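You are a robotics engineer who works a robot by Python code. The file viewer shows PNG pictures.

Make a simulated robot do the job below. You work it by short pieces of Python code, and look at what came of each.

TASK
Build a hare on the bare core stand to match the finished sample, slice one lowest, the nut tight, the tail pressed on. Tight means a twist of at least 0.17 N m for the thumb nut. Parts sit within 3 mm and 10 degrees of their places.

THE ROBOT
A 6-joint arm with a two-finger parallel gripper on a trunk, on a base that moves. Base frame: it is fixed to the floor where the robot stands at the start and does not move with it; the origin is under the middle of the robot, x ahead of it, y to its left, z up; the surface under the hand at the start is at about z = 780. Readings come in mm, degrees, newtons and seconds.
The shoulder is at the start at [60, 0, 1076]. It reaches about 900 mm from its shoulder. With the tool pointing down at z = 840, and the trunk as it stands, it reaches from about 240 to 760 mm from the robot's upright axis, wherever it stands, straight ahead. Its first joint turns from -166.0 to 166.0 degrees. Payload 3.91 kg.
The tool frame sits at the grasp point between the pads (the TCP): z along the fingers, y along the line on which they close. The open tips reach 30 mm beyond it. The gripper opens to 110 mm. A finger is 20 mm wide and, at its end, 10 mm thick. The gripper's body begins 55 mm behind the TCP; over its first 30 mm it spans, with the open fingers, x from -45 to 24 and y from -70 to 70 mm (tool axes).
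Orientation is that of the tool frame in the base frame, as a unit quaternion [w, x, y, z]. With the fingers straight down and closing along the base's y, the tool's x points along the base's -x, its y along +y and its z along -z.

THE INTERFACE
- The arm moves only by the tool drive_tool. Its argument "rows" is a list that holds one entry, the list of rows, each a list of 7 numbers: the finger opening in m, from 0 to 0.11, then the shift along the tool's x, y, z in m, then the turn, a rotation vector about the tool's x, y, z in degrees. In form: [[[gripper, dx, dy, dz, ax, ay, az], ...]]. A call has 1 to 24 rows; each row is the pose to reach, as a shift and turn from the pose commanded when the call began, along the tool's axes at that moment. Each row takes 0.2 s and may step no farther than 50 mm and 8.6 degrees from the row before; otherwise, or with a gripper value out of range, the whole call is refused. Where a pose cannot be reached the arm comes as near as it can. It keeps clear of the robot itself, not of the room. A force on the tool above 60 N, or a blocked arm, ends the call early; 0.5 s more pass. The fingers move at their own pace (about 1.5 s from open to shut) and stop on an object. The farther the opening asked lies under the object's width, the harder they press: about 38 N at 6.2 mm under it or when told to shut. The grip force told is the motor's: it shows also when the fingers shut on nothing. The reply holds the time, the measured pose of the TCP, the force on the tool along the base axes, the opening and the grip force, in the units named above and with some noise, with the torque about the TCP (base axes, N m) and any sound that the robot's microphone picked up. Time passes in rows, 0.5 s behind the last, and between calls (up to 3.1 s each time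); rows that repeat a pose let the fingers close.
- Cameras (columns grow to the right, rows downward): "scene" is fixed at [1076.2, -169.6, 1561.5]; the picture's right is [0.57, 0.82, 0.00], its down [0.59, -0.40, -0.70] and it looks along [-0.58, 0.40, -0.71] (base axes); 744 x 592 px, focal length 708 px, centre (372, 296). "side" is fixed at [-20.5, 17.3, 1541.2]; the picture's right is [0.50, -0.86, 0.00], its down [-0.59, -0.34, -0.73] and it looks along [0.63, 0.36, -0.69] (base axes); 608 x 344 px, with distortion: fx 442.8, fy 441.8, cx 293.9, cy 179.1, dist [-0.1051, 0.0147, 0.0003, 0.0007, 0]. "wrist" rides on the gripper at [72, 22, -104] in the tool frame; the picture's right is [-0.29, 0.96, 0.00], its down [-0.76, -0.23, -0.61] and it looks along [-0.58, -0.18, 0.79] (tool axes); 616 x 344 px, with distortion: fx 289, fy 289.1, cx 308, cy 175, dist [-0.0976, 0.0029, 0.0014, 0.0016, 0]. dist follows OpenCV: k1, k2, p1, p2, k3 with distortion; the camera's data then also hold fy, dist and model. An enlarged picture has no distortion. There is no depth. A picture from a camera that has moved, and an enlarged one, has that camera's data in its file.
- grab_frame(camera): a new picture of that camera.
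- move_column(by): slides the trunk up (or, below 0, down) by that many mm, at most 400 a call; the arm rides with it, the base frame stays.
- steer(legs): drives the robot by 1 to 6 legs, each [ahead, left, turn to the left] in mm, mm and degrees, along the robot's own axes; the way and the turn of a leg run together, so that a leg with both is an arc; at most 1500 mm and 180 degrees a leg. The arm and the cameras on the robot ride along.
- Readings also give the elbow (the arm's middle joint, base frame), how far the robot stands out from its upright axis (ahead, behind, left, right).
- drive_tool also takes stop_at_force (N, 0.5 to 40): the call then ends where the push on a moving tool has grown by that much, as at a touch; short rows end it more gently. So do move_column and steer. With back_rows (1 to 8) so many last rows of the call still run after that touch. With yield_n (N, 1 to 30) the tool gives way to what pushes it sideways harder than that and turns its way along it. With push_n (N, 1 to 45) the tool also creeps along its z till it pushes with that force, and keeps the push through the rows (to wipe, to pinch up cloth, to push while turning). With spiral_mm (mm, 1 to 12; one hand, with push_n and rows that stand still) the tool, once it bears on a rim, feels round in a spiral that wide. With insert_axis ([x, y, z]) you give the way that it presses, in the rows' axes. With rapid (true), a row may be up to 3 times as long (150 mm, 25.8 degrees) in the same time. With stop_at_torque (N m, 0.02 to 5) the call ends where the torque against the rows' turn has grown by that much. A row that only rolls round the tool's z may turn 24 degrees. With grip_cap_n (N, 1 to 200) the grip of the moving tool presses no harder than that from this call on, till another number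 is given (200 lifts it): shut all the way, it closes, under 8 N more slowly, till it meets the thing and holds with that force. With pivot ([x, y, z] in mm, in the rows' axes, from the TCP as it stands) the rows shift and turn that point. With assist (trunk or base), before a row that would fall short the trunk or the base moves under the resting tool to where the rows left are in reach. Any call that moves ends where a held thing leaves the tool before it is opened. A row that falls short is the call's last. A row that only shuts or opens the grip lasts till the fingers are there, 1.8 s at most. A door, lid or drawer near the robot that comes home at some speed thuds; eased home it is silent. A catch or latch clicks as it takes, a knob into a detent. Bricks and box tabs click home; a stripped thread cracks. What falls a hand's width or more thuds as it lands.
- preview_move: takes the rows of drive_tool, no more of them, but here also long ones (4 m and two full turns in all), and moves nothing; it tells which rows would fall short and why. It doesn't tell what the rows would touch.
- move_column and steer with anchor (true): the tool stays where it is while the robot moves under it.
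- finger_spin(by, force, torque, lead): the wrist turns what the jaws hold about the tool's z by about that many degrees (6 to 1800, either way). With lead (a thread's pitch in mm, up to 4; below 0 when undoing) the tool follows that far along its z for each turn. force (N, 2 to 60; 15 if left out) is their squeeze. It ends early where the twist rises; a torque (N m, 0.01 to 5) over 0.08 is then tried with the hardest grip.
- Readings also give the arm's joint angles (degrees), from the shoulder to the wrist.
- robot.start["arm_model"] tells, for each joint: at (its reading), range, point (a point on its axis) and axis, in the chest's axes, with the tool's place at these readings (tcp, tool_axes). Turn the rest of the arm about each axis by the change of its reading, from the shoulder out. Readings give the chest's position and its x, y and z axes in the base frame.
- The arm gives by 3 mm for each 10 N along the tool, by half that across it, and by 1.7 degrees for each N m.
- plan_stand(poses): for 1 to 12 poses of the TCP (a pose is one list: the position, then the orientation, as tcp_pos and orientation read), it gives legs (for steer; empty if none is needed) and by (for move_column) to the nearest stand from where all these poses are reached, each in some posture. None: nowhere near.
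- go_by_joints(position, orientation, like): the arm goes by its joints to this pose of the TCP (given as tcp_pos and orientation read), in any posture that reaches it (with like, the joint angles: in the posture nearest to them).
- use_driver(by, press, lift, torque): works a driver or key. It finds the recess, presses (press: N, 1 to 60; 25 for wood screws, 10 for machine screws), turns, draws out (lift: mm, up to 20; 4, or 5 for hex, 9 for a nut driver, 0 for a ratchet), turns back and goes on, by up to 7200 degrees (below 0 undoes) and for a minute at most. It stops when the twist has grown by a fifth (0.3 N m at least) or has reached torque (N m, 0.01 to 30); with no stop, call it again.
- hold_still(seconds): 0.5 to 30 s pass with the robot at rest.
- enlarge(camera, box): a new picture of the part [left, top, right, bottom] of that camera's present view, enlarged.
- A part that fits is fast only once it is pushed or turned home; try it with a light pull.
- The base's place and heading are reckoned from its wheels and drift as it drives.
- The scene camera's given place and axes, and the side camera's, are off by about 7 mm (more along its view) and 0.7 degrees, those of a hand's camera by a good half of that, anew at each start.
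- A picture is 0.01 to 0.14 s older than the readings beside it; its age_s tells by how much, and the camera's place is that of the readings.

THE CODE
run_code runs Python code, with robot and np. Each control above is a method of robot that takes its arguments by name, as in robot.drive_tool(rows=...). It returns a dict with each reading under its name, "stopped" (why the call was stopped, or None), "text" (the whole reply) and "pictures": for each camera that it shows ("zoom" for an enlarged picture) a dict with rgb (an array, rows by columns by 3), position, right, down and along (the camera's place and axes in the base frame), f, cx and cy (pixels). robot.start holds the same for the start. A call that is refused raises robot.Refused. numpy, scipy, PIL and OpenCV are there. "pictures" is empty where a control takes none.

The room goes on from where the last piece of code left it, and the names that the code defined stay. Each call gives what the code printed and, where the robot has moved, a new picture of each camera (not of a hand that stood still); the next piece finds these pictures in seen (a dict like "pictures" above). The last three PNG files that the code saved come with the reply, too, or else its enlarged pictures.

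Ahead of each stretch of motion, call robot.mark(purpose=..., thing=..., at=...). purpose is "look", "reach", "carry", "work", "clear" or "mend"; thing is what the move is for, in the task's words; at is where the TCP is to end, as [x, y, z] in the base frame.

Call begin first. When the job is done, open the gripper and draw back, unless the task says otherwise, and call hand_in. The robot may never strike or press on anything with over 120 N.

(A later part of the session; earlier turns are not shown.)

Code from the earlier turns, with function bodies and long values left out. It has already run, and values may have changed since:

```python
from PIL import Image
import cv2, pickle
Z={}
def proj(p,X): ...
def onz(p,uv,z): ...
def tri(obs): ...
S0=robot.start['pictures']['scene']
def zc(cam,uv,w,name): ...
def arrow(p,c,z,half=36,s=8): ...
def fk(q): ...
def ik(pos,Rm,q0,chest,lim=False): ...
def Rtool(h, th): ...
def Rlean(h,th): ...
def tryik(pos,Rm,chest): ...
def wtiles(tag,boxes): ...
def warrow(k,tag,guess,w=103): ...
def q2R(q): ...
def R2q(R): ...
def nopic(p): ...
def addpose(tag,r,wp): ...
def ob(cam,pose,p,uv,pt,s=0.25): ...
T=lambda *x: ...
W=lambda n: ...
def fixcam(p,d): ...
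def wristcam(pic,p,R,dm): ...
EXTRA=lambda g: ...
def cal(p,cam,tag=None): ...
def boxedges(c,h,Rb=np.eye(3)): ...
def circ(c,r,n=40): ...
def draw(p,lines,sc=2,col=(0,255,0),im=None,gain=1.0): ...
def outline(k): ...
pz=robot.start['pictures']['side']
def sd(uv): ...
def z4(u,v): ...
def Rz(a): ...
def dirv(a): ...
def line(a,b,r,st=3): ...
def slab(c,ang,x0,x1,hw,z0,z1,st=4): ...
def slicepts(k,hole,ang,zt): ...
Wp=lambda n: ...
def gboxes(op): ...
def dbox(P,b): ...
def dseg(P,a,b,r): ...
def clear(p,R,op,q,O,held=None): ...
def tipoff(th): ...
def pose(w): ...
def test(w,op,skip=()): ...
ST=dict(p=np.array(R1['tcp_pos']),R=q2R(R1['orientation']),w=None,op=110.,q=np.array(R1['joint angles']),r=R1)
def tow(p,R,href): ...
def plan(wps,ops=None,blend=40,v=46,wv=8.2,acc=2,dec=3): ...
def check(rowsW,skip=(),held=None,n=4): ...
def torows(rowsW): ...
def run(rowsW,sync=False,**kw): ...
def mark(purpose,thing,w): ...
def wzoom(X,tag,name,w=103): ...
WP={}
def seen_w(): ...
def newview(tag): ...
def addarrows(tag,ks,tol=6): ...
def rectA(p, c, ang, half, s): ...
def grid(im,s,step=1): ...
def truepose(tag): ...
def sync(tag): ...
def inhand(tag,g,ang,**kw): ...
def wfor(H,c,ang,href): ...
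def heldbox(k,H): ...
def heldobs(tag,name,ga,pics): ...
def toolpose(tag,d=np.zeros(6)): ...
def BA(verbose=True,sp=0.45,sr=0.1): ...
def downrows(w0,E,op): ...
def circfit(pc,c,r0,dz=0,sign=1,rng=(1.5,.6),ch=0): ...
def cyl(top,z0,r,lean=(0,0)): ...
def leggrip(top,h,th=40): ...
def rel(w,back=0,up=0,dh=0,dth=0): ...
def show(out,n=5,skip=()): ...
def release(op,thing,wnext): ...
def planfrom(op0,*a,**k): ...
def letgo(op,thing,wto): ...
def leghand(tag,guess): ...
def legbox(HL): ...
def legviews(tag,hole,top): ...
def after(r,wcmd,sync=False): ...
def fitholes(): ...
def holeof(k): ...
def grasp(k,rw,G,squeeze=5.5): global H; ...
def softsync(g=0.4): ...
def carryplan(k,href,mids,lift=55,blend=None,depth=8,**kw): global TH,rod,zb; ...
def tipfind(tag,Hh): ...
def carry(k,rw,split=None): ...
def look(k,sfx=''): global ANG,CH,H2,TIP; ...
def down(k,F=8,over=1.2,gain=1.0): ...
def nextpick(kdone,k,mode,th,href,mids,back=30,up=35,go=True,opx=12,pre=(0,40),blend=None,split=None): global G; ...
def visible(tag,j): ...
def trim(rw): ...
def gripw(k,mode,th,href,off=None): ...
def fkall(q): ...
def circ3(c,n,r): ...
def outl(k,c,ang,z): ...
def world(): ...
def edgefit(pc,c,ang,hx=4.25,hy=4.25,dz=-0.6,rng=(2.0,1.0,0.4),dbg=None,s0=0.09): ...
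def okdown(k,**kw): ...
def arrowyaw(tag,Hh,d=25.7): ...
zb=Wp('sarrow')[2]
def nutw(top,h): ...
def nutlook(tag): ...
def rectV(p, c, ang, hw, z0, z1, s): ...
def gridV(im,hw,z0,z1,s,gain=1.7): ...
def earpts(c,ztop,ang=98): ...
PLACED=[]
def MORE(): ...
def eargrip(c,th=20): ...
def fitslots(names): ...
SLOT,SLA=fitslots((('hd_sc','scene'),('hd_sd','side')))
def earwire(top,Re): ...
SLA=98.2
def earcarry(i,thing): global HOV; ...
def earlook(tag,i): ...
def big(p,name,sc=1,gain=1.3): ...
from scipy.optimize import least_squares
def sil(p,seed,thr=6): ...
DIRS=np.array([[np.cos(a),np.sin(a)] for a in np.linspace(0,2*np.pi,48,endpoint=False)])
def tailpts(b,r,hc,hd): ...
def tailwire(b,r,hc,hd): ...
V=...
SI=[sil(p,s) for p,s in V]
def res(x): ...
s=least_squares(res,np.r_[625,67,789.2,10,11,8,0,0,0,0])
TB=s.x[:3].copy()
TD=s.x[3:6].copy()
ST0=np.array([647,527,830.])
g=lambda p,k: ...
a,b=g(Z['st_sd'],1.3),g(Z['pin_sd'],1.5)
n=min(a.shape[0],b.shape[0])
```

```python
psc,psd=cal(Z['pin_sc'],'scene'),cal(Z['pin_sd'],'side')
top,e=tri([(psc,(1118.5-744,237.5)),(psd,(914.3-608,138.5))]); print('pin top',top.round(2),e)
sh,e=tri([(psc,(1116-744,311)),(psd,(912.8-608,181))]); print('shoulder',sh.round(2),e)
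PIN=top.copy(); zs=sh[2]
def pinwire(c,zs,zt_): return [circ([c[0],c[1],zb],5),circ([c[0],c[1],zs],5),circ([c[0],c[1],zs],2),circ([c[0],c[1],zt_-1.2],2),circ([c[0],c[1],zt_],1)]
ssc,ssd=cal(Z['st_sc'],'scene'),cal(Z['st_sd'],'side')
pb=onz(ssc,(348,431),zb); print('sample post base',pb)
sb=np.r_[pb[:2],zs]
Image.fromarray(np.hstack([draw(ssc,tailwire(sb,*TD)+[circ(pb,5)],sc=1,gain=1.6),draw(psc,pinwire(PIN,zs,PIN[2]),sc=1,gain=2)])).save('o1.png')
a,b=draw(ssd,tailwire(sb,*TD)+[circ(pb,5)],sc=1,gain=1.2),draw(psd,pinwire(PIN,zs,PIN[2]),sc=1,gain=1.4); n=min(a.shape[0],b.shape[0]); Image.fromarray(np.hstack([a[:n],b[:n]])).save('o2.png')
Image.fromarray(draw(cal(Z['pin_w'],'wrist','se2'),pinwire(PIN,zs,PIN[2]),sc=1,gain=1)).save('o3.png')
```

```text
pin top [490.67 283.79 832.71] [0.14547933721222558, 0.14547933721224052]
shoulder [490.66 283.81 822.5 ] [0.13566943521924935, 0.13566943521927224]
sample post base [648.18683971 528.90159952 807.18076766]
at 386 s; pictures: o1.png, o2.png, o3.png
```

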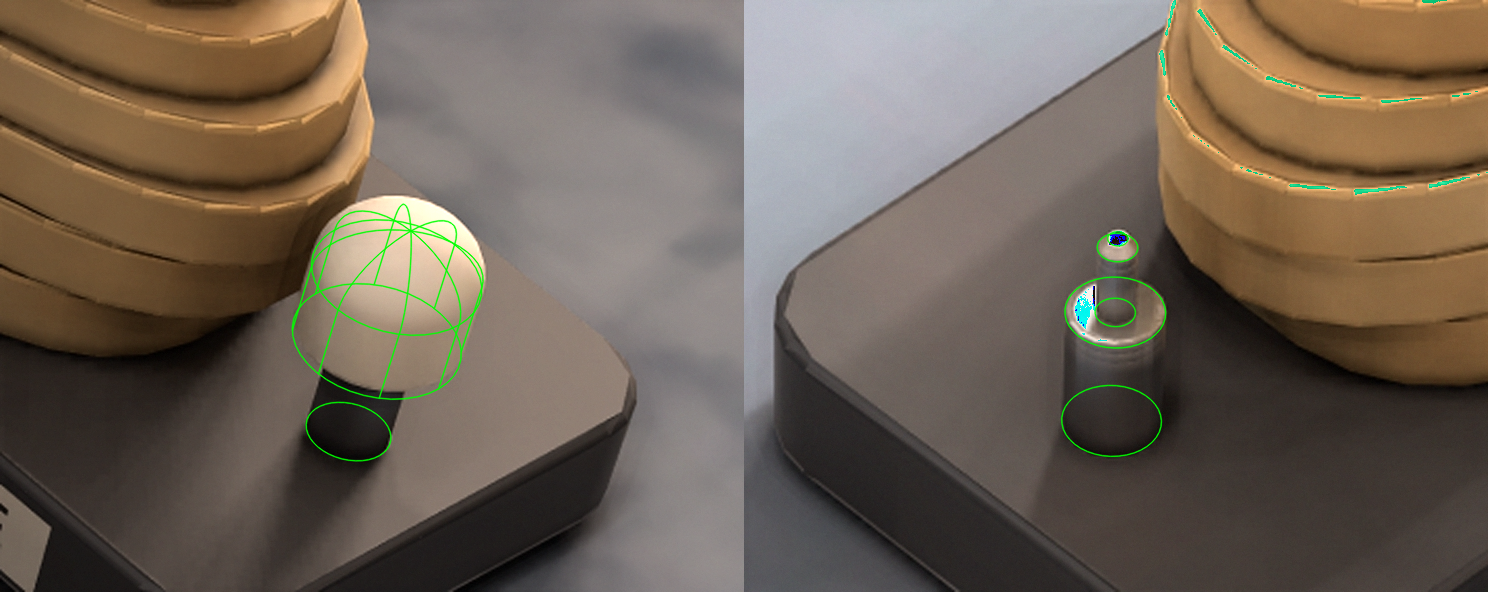

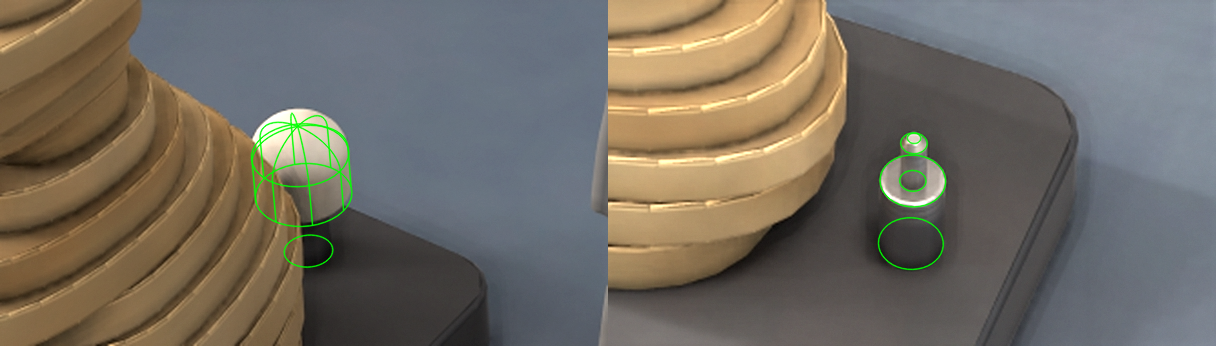

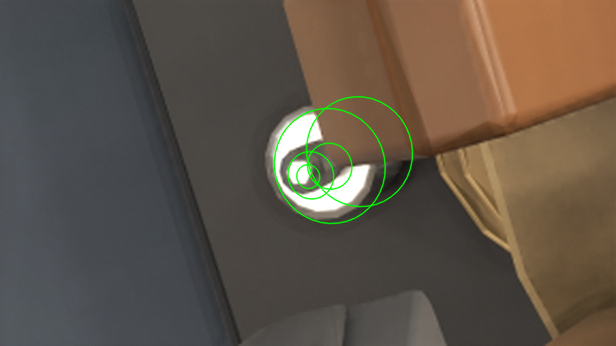

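```python
PLACED.append(SLOT[1]); print(len(PLACED), list(world().keys()))
zmat=789.3
for h,th in [(98,20),(98,30),(98,35),(98,40),(98,45),(98,50),(278,-10),(278,-20),(278,-30)]:
    for off in (0,4,7):
        d=dirv(98)
        w=np.r_[PIN[:2]-off*d[:2],zs+1.5,h,th]
        print(h,th,off,end=' '); test(w,20)
```

```text
2 ['rod', 'stand', 'pin', 'rack', 'sample', 's1', 's2', 's3', 's4', 's5', 's6', 's7', 's8', 's9', 's10', 's11', 's12', 's13', 's14', 's15', 'tail', 'leg0', 'leg1', 'mynut', 'myear0', 'myear1']
98 20 0 [491. 284. 824.  98.  20.] [ 16.  55.   0. 110.  39.  30.  30.] myear1/cam:-1.9 s3/f2:-1.8 s2/f2:2.6 s4/f2:3.8 pin/f2:4.9
98 20 4 [491. 280. 824.  98.  20.] [ 17.  55.   0. 109.  38.  30.  30.] myear1/cam:-1.1 s3/f2:0.3 s2/f2:3.9 pin/f2:4.9 s4/f2:7.4
98 20 7 [492. 277. 824.  98.  20.] [ 17.  55.   0. 109.  38.  30.  30.] myear1/cam:-1.0 s3/f2:2.9 pin/f2:4.9 s2/f1:5.7 s4/f2:9.8
98 30 0 [491. 284. 824.  98.  30.] [ 22.  58.   0. 105.  42.  40.  22.] s3/f2:0.3 pin/f2:4.9 s4/f1:5.3 s2/f2:5.4 s5/f2:14.2
98 30 4 [491. 280. 824.  98.  30.] [ 22.  58.   0. 105.  41.  41.  22.] s3/f2:2.1 pin/f2:4.9 s2/f1:7.4 s4/f2:8.5 stand/f2:16.9
98 30 7 [492. 277. 824.  98.  30.] [ 23.  58.   0. 105.  41.  41.  22.] s3/f1:4.5 pin/f2:4.9 s2/f1:9.0 s4/f2:10.8 stand/f1:16.9
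98 35 0 [491. 284. 824.  98.  35.] [ 24.  60.   0. 103.  43.  46.  20.] s3/f2:0.3 pin/f2:4.9 s4/f1:5.8 s2/f1:6.7 s5/f2:15.1
98 35 4 [491. 280. 824.  98.  35.] [ 25.  60.   0. 103.  42.  46.  20.] s3/f2:2.6 pin/f2:4.9 s4/f2:8.8 s2/f1:9.0 stand/f2:16.9
98 35 7 [492. 277. 824.  98.  35.] [ 25.  60.   0. 102.  42.  46.  20.] pin/f2:4.9 s3/f1:5.3 s2/f1:10.7 s4/f2:11.0 stand/f1:16.9
98 40 0 [491. 284. 824.  98.  40.] [ 26.  63.   0. 101.  43.  51.  18.] s3/f2:0.3 pin/f2:4.9 s4/f1:6.0 s2/f1:8.0 s5/f2:15.9
98 40 4 [491. 280. 824.  98.  40.] [ 27.  63.   0. 100.  43.  51.  18.] s3/f2:3.1 pin/f2:4.9 s4/f2:8.9 s2/f1:10.5 stand/f2:16.9
98 40 7 [492. 277. 824.  98.  40.] [ 27.  63.   0. 100.  42.  52.  18.] pin/f2:5.0 s3/f1:6.0 s4/f2:11.0 s2/f1:12.4 stand/f1:16.9
98 45 0 [491. 284. 824.  98.  45.] [28. 65.  0. 98. 43. 56. 16.] s3/f2:0.9 pin/f2:4.9 s4/f1:6.1 s2/f1:9.2 s5/f2:16.4
98 45 4 [491. 280. 824.  98.  45.] [29. 65.  0. 98. 43. 57. 17.] s3/f1:4.4 pin/f2:4.9 s4/f2:9.1 s2/f1:12.0 stand/f2:16.9
98 45 7 [492. 277. 824.  98.  45.] [29. 65.  0. 97. 42. 57. 17.] pin/f2:5.0 s3/f1:7.3 s4/f2:11.4 s2/f2:14.0 stand/f1:16.9
98 50 0 [491. 284. 824.  98.  50.] [30. 68.  0. 95. 43. 62. 15.] s3/f2:2.6 pin/f2:4.9 s4/f1:6.5 s2/f1:10.3 s5/f2:16.6
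98 50 4 [491. 280. 824.  98.  50.] [30. 68.  0. 95. 43. 62. 15.] pin/f2:4.9 s3/f1:5.9 s4/f2:9.6 s2/f2:13.2 stand/f2:16.9
98 50 7 [492. 277. 824.  98.  50.] [31. 68.  0. 94. 43. 62. 16.] pin/f2:5.1 s3/f2:8.5 s4/f2:12.2 s2/f2:15.3 stand/f1:16.9
278 -10 0 [491. 284. 824. 278. -10.] [  10.   53.    0.  112.   29.   20. -136.] s3/f2:-0.9 s2/f2:0.0 s4/f1:3.3 s15/motor:3.4 pin/f1:4.9
278 -10 4 [491. 280. 824. 278. -10.] [  11.   53.    0.  112.   28.   20. -136.] s3/f1:1.2 s2/f1:2.2 pin/f1:4.9 s4/f1:7.1 s15/motor:7.4
278 -10 7 [492. 277. 824. 278. -10.] [  11.   53.    0.  112.   28.   20. -136.] s3/f2:4.2 pin/f1:4.9 s2/f2:5.1 s4/f1:9.5 s15/motor:10.3
278 -20 0 [491. 284. 824. 278. -20.] [  16.   55.    0.  110.   39.   30. -150.] s3/f1:-1.8 s2/f1:2.6 s4/f1:3.8 pin/f1:4.9 s5/f1:11.7
278 -20 4 [491. 280. 824. 278. -20.] [  17.   55.    0.  109.   38.   30. -150.] s3/f1:0.3 s2/f1:3.9 pin/f1:4.9 s4/f1:7.4 s5/f1:15.0
278 -20 7 [492. 277. 824. 278. -20.] [  17.   55.    0.  109.   38.   30. -150.] s3/f1:2.9 pin/f1:4.9 s2/f2:5.7 s4/f1:9.8 s1/f2:16.7
278 -30 0 [491. 284. 824. 278. -30.] [  22.   58.    0.  105.   42.   40. -158.] s3/f1:0.3 pin/f1:4.9 s4/f2:5.3 s2/f1:5.4 s5/f1:14.2
278 -30 4 [491. 280. 824. 278. -30.] [  22.   58.    0.  105.   41.   41. -158.] s3/f1:2.1 pin/f1:4.9 s2/f2:7.4 s4/f1:8.5 stand/f1:16.9
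278 -30 7 [492. 277. 824. 278. -30.] [  23.   58.    0.  105.   41.   41. -158.] s3/f2:4.5 pin/f1:4.9 s2/f2:9.0 s4/f1:10.8 stand/f2:16.9
at 386 s; pictures: none, as the robot has not moved
```

```python
w0=ST['w'].copy(); wto=rel(w0,32,8)
rw=planfrom(27,[wto],[27],acc=1,dec=1); check(np.r_[[np.r_[w0,27]],rw],n=6)
r=letgo(27,'second ear',wto); softsync(); newview('le2')
a=zc('scene',proj(cal(S0,'scene'),SLOT[1]+[0,0,25]),124,'le2_sc'); b=zc('side',proj(cal(pz,'side'),SLOT[1]+[0,0,25]),101,'le2_sd')
L=sum([earwire(s+[0,0,69.6],Rz(SLA)) for s in SLOT],[])
Image.fromarray(draw(cal(a,'scene'),L,sc=2,gain=1.7)).save('o1.png'); Image.fromarray(draw(cal(b,'side'),L,sc=2,gain=1.3)).save('o2.png')
```

```text
3 rows; q end [-5. 38.  0. 93. -1. 69. -3.] max dq/row 3.0 min|J6| 65.0 myear1/f1:-0.6 myear0/f1:6.4 mynut/f1:9.8 rod/f1:12.8 s15/f1:21.0 s14/f1:31.0
t 387.1 tip [536.4 336.4 985.1 188.5  20.2] err [ 1.8  1.1 -1. ] [-0.25  0.19  0.47] F [0.3, 0.2, 0.4] M [0.01, -0.01, 0.0] op 26.6 0.1 chest [113.5, 310.7, 1147.1] 
le2 cam in tool [  74.    23.5 -105.1] rot diff [-0.05 -0.02  0.06]
at 387 s; pictures: scene, wrist, side, o1.png, o2.png
```

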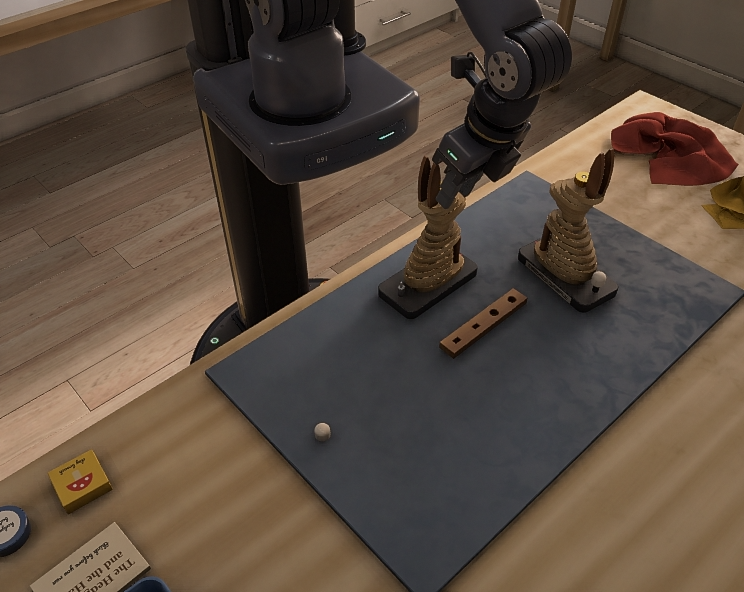

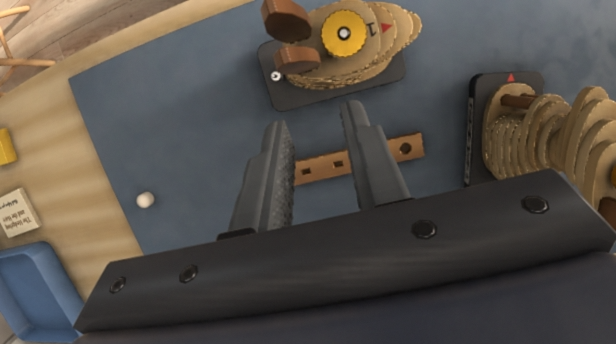

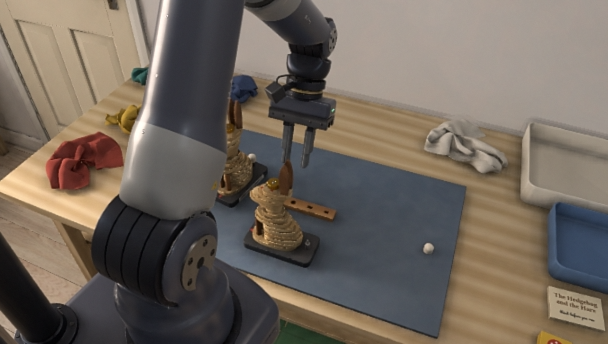

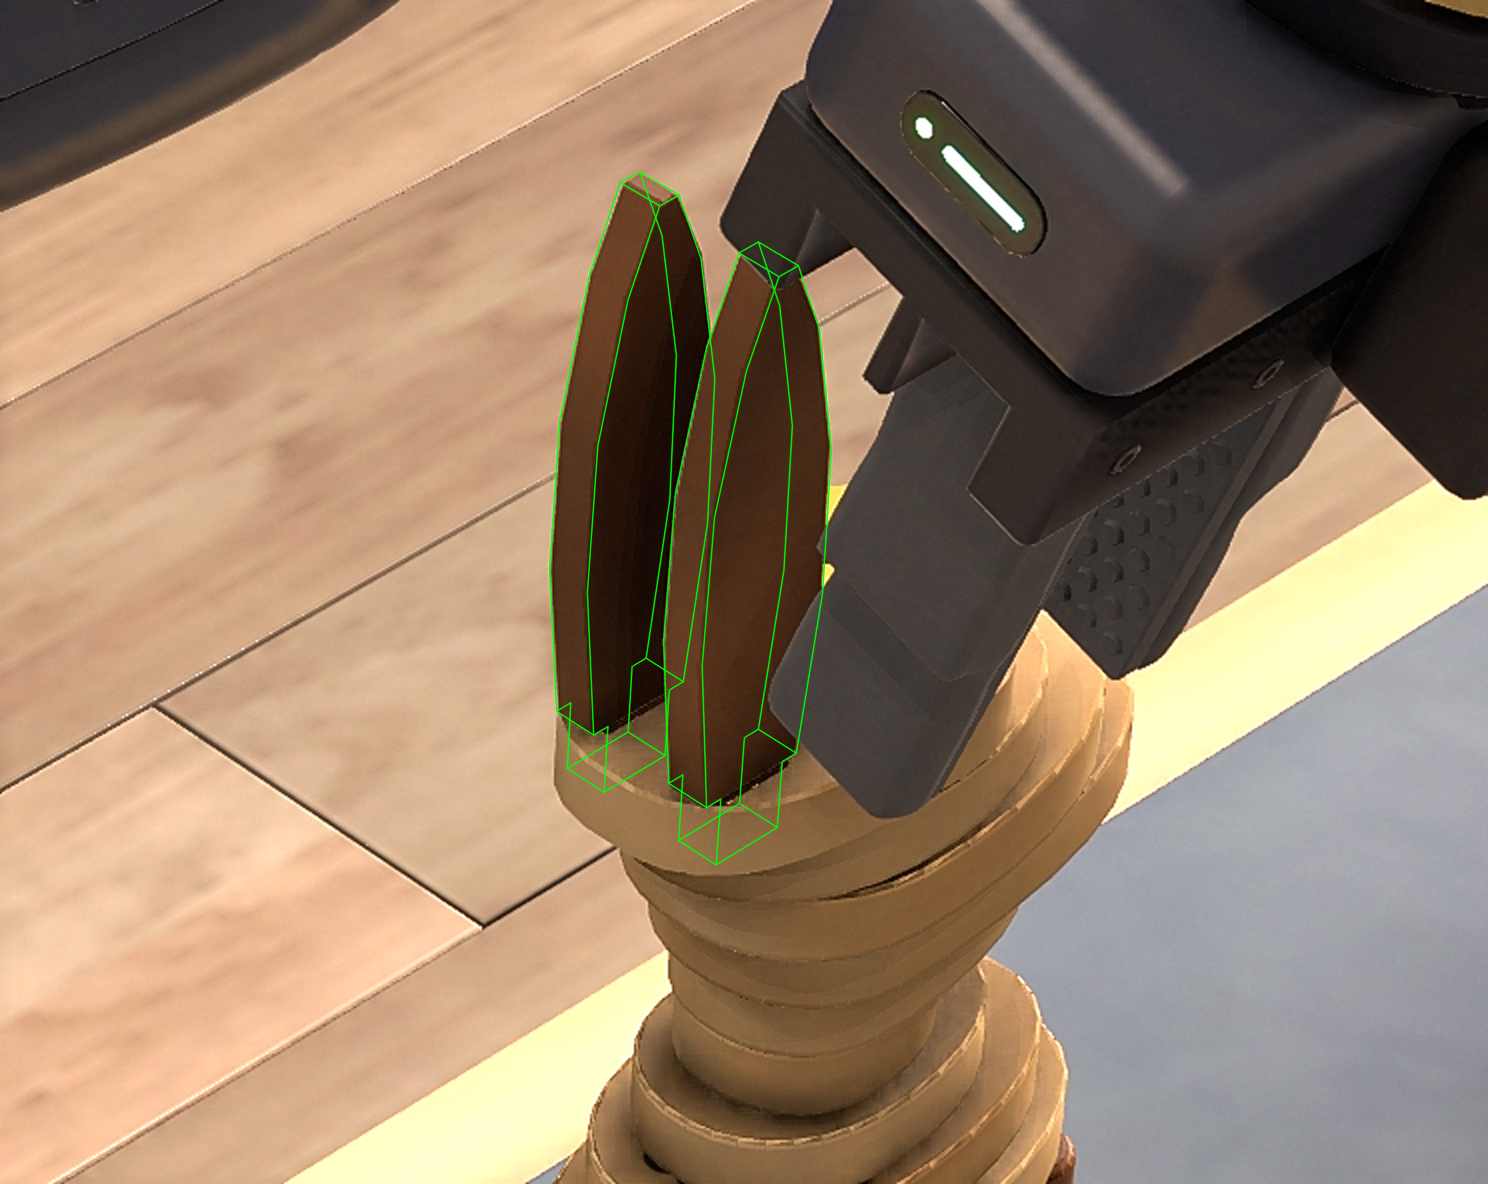

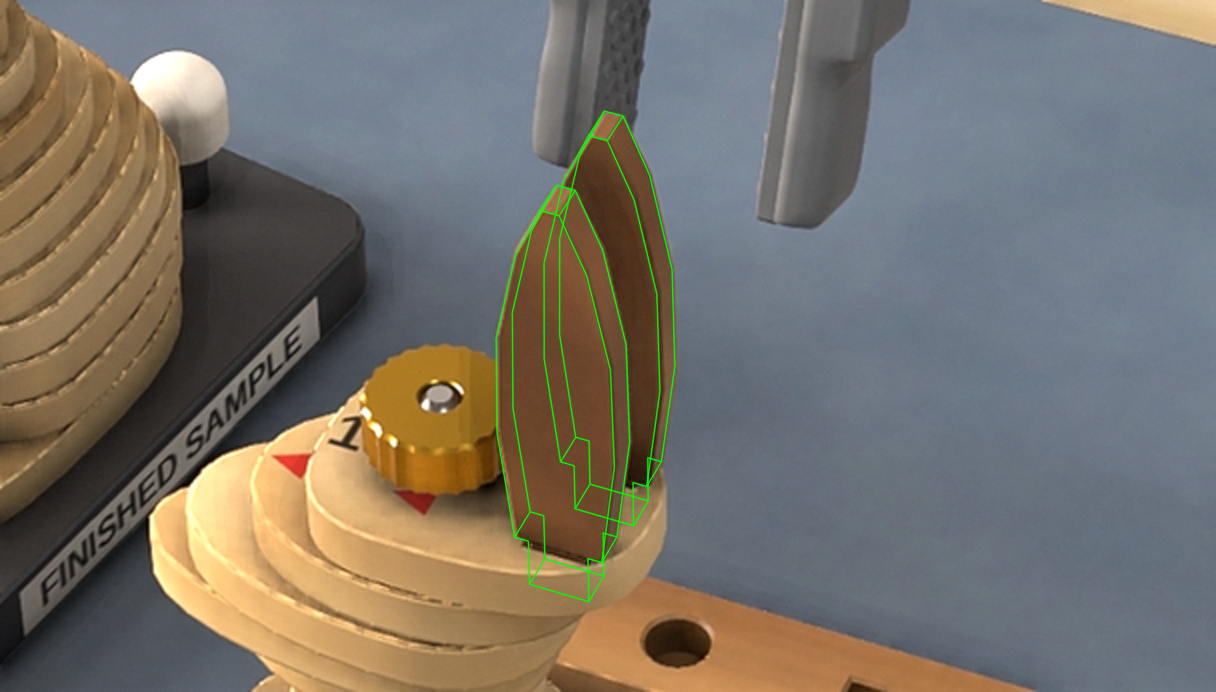

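```python
HT=128; TH=38; OFF=3.5
GT=np.r_[TB[:2]-OFF*dirv(HT)[:2],zmat+1.2,HT,TH]
w0=ST['w'].copy()
wps=[[w0[0]+28,w0[1]-55,w0[2]-8,180,22],rel(GT,0,55),rel(GT,0,14)]
rw=plan(wps,ops=[29,34,34],blend=[50,45],dec=3,v=46); check(rw,n=8); print(rw.round(0))
p,R=pose(GT); print('low points',{k:round(v,1) for k,v in clear(p,R,34,ST['q'],{}).items()})
```

```text
11 rows; q end [33. 89.  0. 29. 11. 98. 17.] max dq/row 11.0 min|J6| 70.0 tail/f1:6.3 mat/f1:15.4 myear1/f1:23.9 mynut/f1:33.2 s15/f1:38.2 rod/f1:41.2 myear0/f1:41.8 s14/f1:47.5
[[543. 320. 983. 186.  21.  28.]
 [559. 289. 977. 181.  22.  29.]
 [572. 253. 961. 173.  24.  30.]
 [581. 221. 941. 166.  26.  30.]
 [590. 189. 922. 158.  29.  31.]
 [599. 157. 903. 151.  31.  32.]
 [609. 124. 883. 143.  33.  33.]
 [618.  92. 864. 135.  36.  33.]
 [626.  66. 842. 129.  38.  34.]
 [627.  62. 817. 128.  38.  34.]
 [627.  62. 804. 128.  38.  34.]]
low points {('f1', 'mat'): np.float64(1.4), ('f2', 'mat'): np.float64(1.4), ('f1b', 'mat'): np.float64(22.2), ('f2b', 'mat'): np.float64(22.2), ('rail', 'mat'): np.float64(59.7), ('body', 'mat'): np.float64(70.9), ('motor', 'mat'): np.float64(46.8), ('cam', 'mat'): np.float64(154.5), ('brk', 'mat'): np.float64(135.6)}
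at 387 s; pictures: none, as the robot has not moved
```

```python
for HT in (118,108,98,88):
    GT=np.r_[TB[:2]-OFF*dirv(HT)[:2],zmat+1.2,HT,TH]; test(GT,34)
HT=98; GT=np.r_[TB[:2]-OFF*dirv(HT)[:2],zmat+1.2,HT,TH]
wps=[[w0[0]+28,w0[1]-55,w0[2]-8,176,22],rel(GT,0,55,6),rel(GT,0,14)]
rw=plan(wps,ops=[29,34,34],blend=[50,45],dec=3,v=46); check(rw,n=8); print(rw.round(0))
print(robot.preview_move(rows=[torows(rw)])['text'][:400])
```

```text
[627.  61. 790. 118.  38.] [35. 89.  0. 32. 16. 94. 23.] mat/f1:1.4 tail/f1:5.3 rack/f1:194.0 stand/f1:218.4 myear1/fore:233.0
[626.  61. 790. 108.  38.] [37. 87.  0. 37. 21. 89. 28.] mat/f1:1.4 tail/f1:5.6 rack/f1:198.0 stand/f2:217.9 pin/f2:235.2
[625.  61. 790.  98.  38.] [39. 85.  0. 43. 25. 83. 33.] mat/f1:1.4 tail/f1:6.0 rack/f1:202.5 stand/f2:213.4 pin/f2:231.1
[625.  61. 790.  88.  38.] [41. 82.  0. 49. 30. 77. 37.] mat/f1:1.4 tail/f1:6.4 rack/f2:199.4 stand/f2:209.4 pin/f2:227.6
14 rows; q end [39. 83.  0. 44. 25. 84. 33.] max dq/row 5.0 min|J6| 70.0 tail/f1:7.4 mat/f1:15.4 myear1/f1:23.7 mynut/f1:32.9 s15/f1:38.2 rod/f1:40.8 myear0/f1:41.6 s14/f1:47.5
[[542. 322. 984. 185.  21.  28.]
 [556. 295. 979. 179.  22.  28.]
 [567. 267. 969. 171.  23.  29.]
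 [574. 243. 955. 164.  25.  30.]
 [580. 220. 941. 156.  26.  30.]
 [587. 197. 927. 149.  28.  31.]
 [594. 174. 913. 141.  30.  31.]
 [600. 151. 899. 133.  31.  32.]
 [607. 127. 885. 126.  33.  32.]
 [613. 104. 871. 118.  35.  33.]
 [620.  81. 857. 110.  37.  34.]
 [624.  64. 840. 104.  38.  34.]
 [625.  61. 817. 100.  38.  34.]
 [625.  61. 804.  98.  38.  34.]]
every row is in reach
at 387 s; pictures: scene, wrist, side
```

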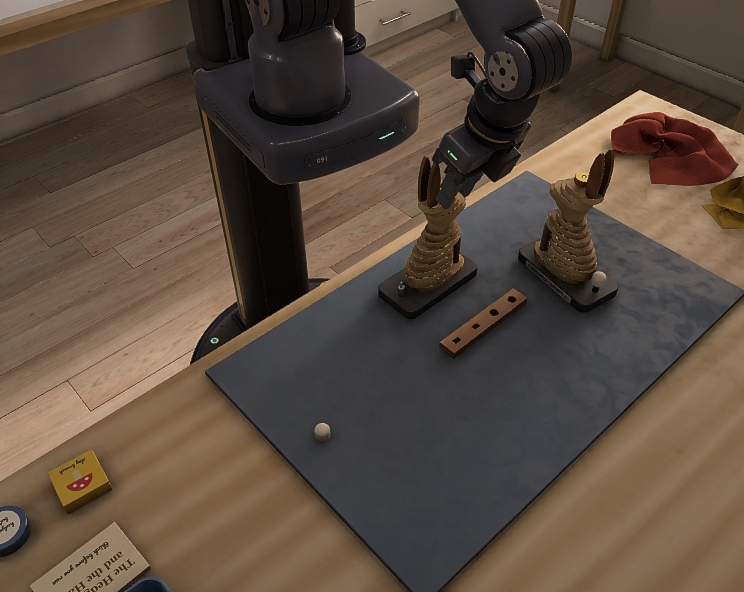

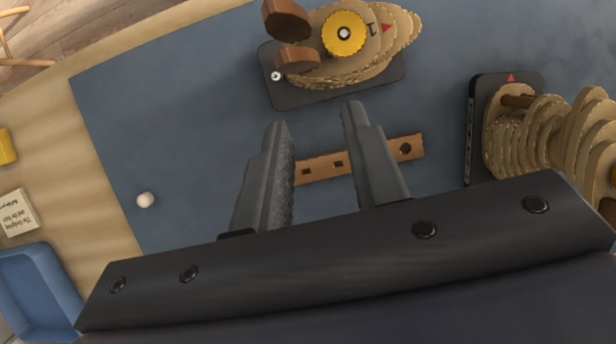

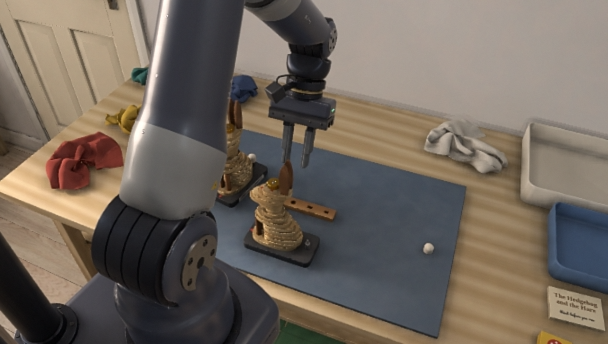

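```python
mark('reach','tail',GT); r=run(rw); newview('ht')
Z['ht_w']=wzoom(TB+[0,0,10],'ht','ht_w',130); P,R=truepose('ht'); print('true tip',tow(P,R,98).round(2),'cmd',ST['w'].round(2))
def fingwire(P,R,op):
    return [np.array([[-10,s*op/2,-10],[-10,s*op/2,30],[10,s*op/2,30],[10,s*op/2,-10]])@R.T+P for s in(-1,1)]
L=tailwire(TB,*TD)+fingwire(P,R,r['opening'])
Image.fromarray(draw(cal(Z['ht_w'],'wrist','ht'),L,sc=2,gain=1.0)).save('o1.png')
a=zc('scene',proj(cal(S0,'scene'),TB+[0,0,15]),80,'ht_sc'); b=zc('side',proj(cal(pz,'side'),TB+[0,0,15]),70,'ht_sd')
Image.fromarray(draw(cal(a,'scene'),L,sc=1,gain=1.6)).save('o2.png'); Image.fromarray(draw(cal(b,'side'),L,sc=2,gain=1.2)).save('o3.png')
```

```text
t 391.0 tip [627.2  63.9 803.5  98.2  38.3] err [ 1.7  2.7 -1.1] [ 0.34 -0.13  0.18] F [0.6, -0.2, 0.4] M [-0.02, 0.01, -0.01] op 33.5 0.1 chest [113.8, 308.2, 1146.2] 
ht cam in tool [  72.5   21.3 -103.7] rot diff [-0.11 -0.04 -0.03]
true tip [627.02  64.11 803.13  98.16  38.3 ] cmd [625.37  61.12 804.5   98.    38.  ]
at 391 s; pictures: scene, wrist, side, o1.png, o2.png, o3.png
```

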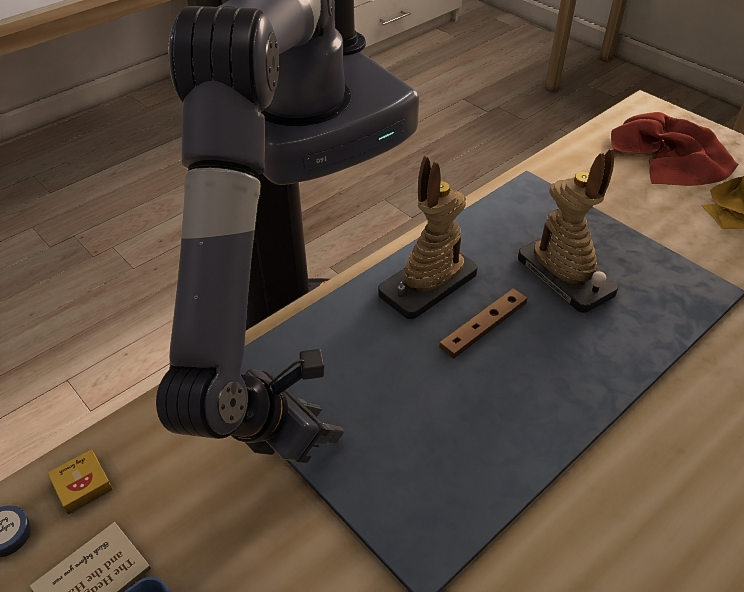

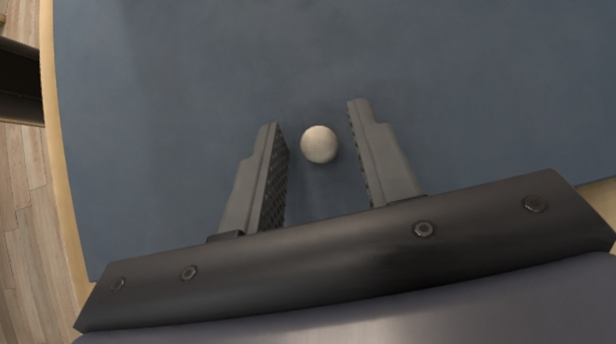

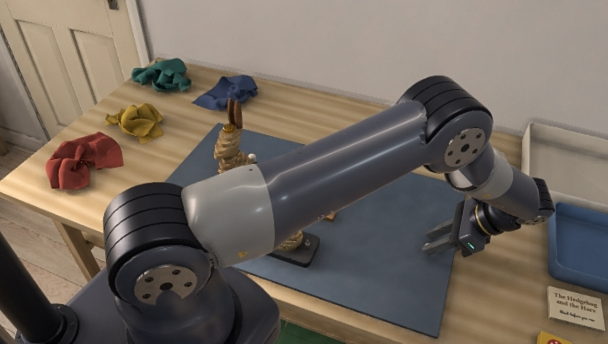

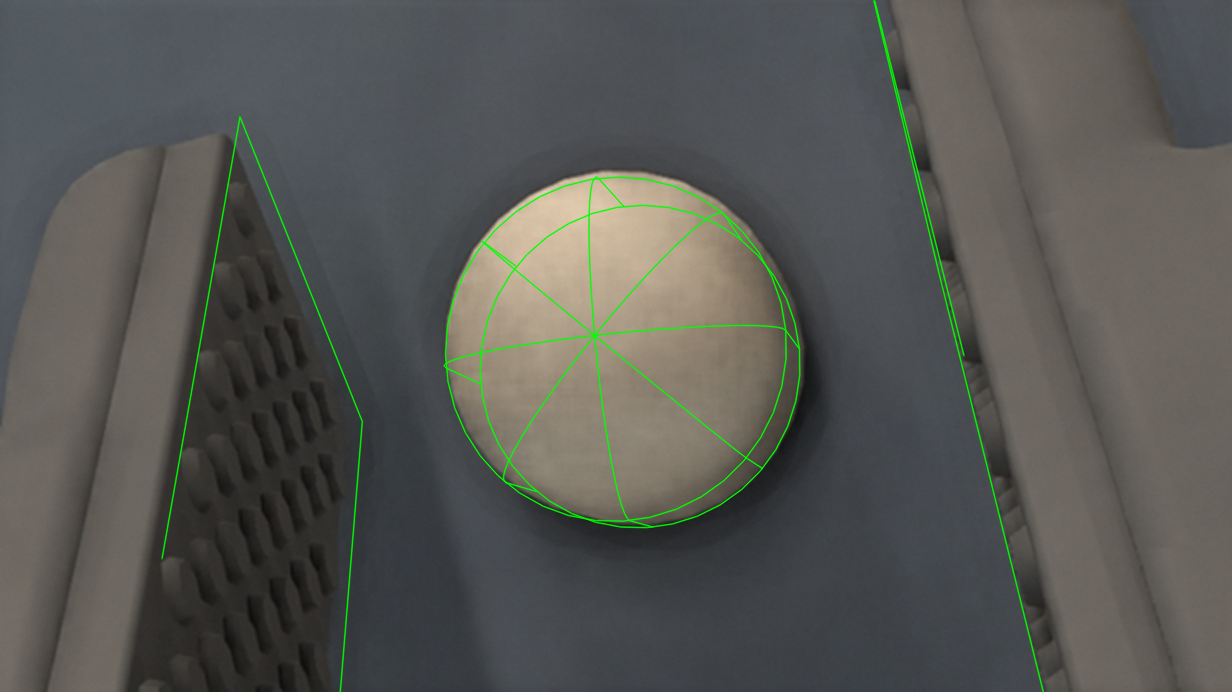

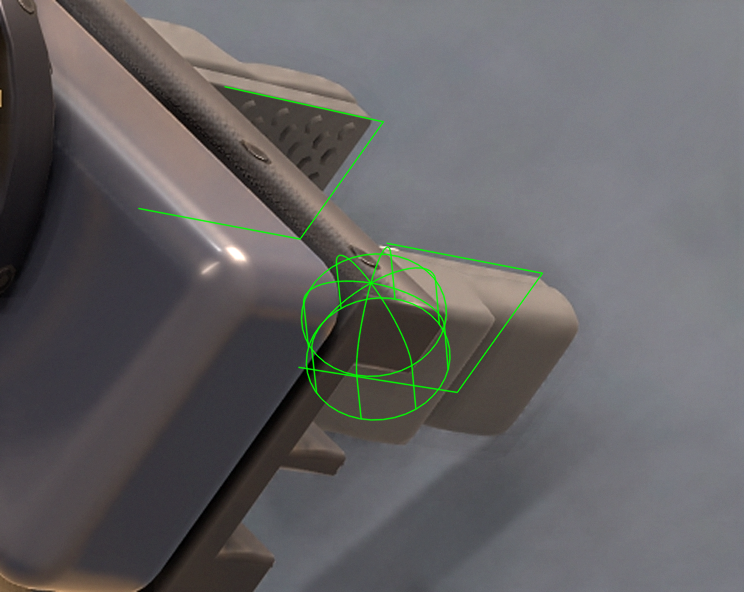

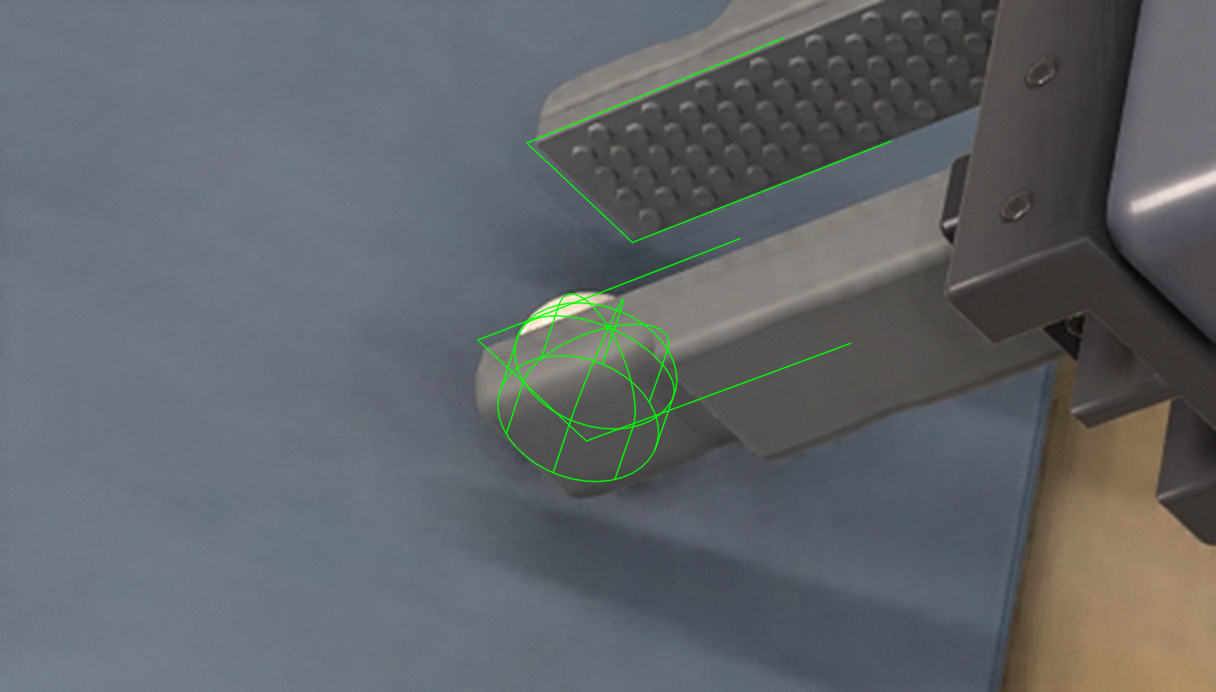

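```python
g_=robot.grab_frame(camera='wrist'); print(g_['text'][:600]); pw=g_['pictures']['wrist']; print(np.round(pw['position'],1), np.round(WP['ht']['position'],1))
for p_ in (pw,WP['ht']):
    c=sil(p_,(319,145)); print(c.mean(0))
```

```text
taken
[650.5  49.2 959.6] [650.5  49.2 959.6]
[318.64220183 143.26605505]
[318.65137615 143.26605505]
at 391 s; pictures: none, as the robot has not moved
```

```python
Gd=np.r_[TB[:2]-4*dirv(98)[:2],790.7,98,38]
P,R=truepose('ht'); wt=tow(P,R,98); err=wt-ST['w']; Gc=Gd-np.r_[err[:3]*[0.9,0.9,1.0],0,0]; print(Gc)
w0=ST['w'].copy()
rw=np.array([np.r_[w0+(Gc-w0)*[a,a,b,1,1],o] for a,b,o in((0.7,0.45,32),(1,0.85,29),(1,1,27))]+[np.r_[Gc,12]])
r=run(rw); newview('gt'); P,R=truepose('gt'); print('true tip',tow(P,R,98).round(2))
Z['gt_w']=wzoom(TB+[0,0,10],'gt','gt_w',110)
L=tailwire(TB,*TD)+fingwire(P,R,20)
Image.fromarray(draw(cal(Z['gt_w'],'wrist','gt'),L,sc=2,gain=1.0)).save('o1.png')
a=zc('scene',proj(cal(S0,'scene'),TB+[0,0,15]),80,'gt_sc'); b=zc('side',proj(cal(pz,'side'),TB+[0,0,12]),60,'gt_sd')
Image.fromarray(draw(cal(a,'scene'),L,sc=1,gain=1.6)).save('o2.png'); Image.fromarray(draw(cal(b,'side'),L,sc=2,gain=1.2)).save('o3.png')
```

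```text
[623.96634284  57.92880435 792.06809507  98.          38.        ]
t 392.5 tip [624.2  59.9 790.3  98.2  38.3] err [ 0.3  1.8 -1.8] [0.3  0.04 0.15] F [-0.4, -0.8, 0.3] M [0.01, -0.01, 0.01] op 18.8 26.6 chest [113.8, 308.2, 1146.2] 
gt cam in tool [  74.2   21.1 -103.9] rot diff [-0.03  0.12 -0.03]
true tip [623.78  60.16 790.15  98.16  38.37]
at 393 s; pictures: scene, wrist, side, o1.png, o2.png, o3.png
```

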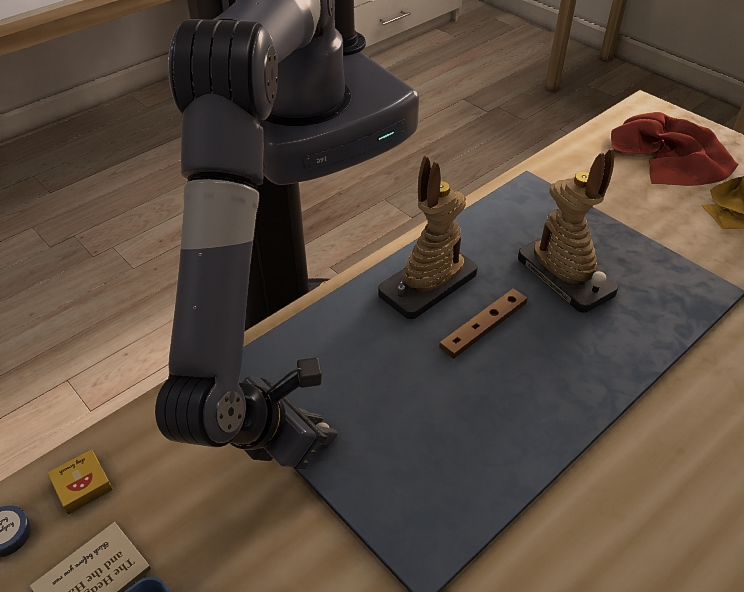

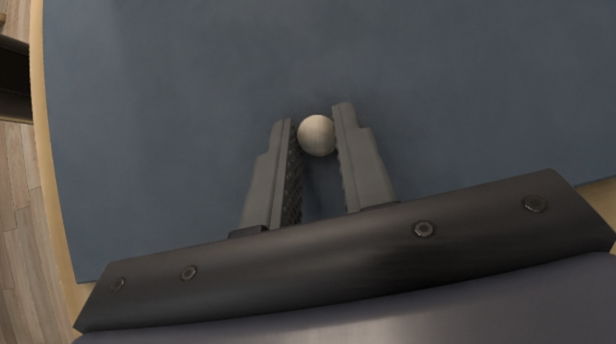

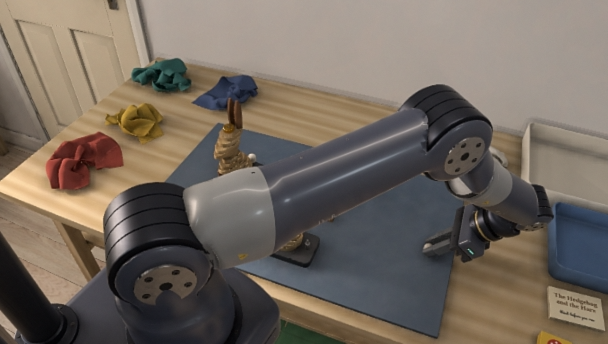

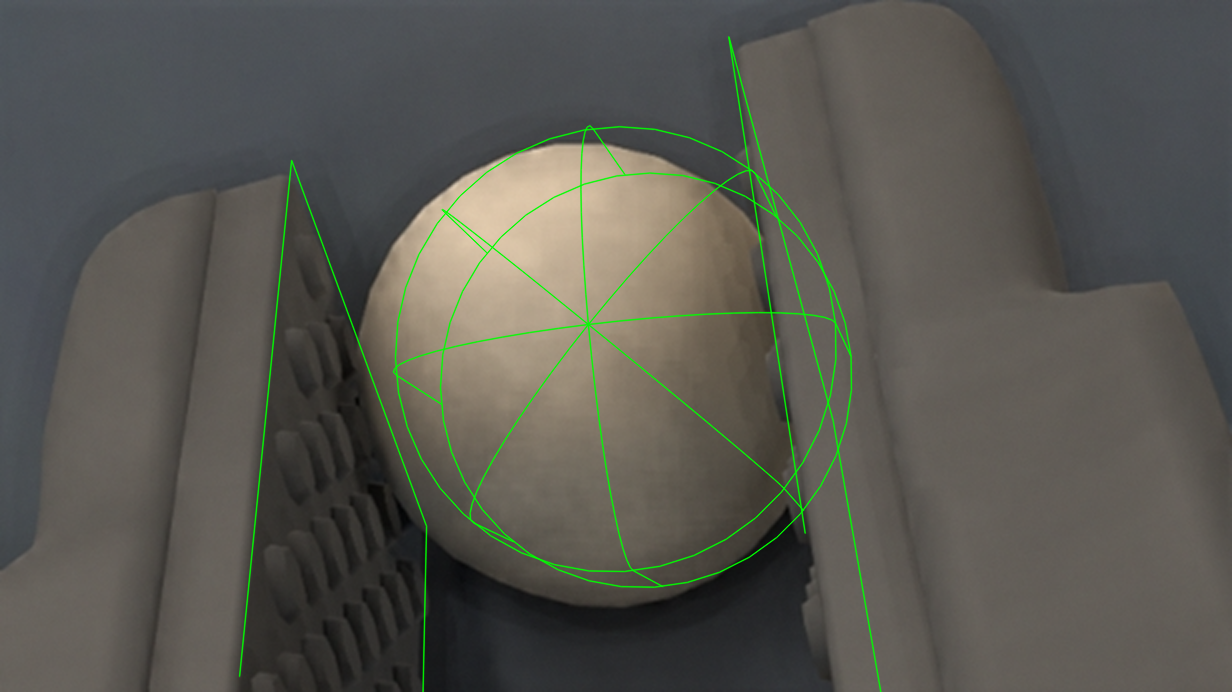

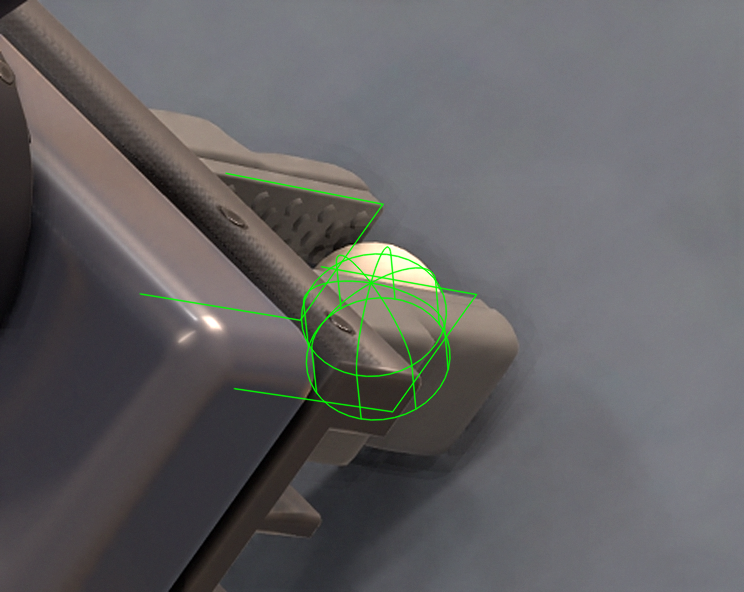

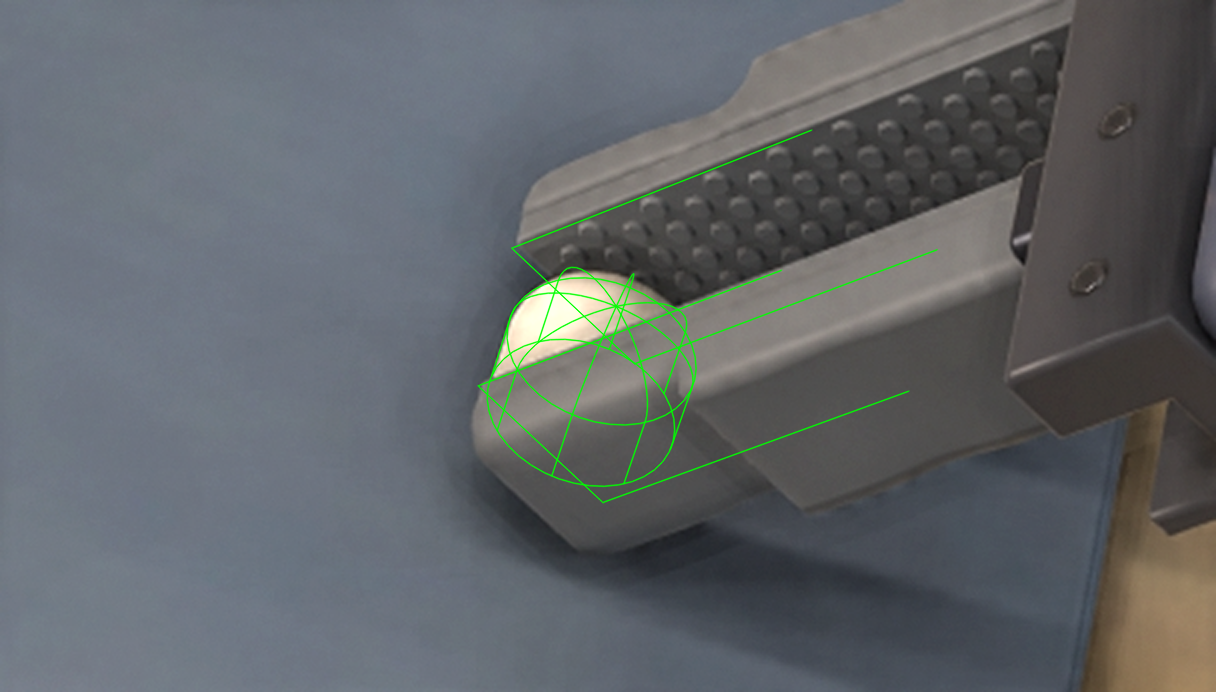

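```python
def tailfit(p,P,R,b0,seed=None,side=0.62):
    uv0=proj(p,b0+[0,0,10]); c=sil(p,uv0 if seed is None else seed,thr=14)
    # use only outline directions that the fingers don't cover
    ey=proj(p,b0+[0,0,10]+R[:,1])-uv0; ey/=np.linalg.norm(ey); D=DIRS[(DIRS@ey)<side]
    def res(x):
        b=b0+[x[0],x[1],0]; uv=proj(p,tailpts(b,x[2],TD[1],TD[2])); sc=np.linalg.norm(b-p['position'])/p['f']
        return ((uv@D.T).max(0)-(c@D.T).max(0))*sc
    s=least_squares(res,[0,0,10.],loss='soft_l1',f_scale=.15); return b0+[s.x[0],s.x[1],0],s.x[2],np.abs(s.fun).mean(),c
pc=cal(Z['gt_w'],'wrist','gt'); b,rr,e,c=tailfit(pc,P,R,np.r_[TB[:2],789.4]); print(b,rr,e,'in tool',R.T@(b-P))
im=draw(pc,tailwire(b,rr,*TD[1:]),sc=2); cv2.polylines(im,[(c*2).astype(np.int32)],True,(255,0,0),1); Image.fromarray(im).save('o1.png')
```

```text
[623.0592665   64.70012628 789.4       ] 9.247545162482105 0.24453317898374913 in tool [-6.85869244 -0.0648174  33.44183566]
at 393 s; pictures: o1.png
```

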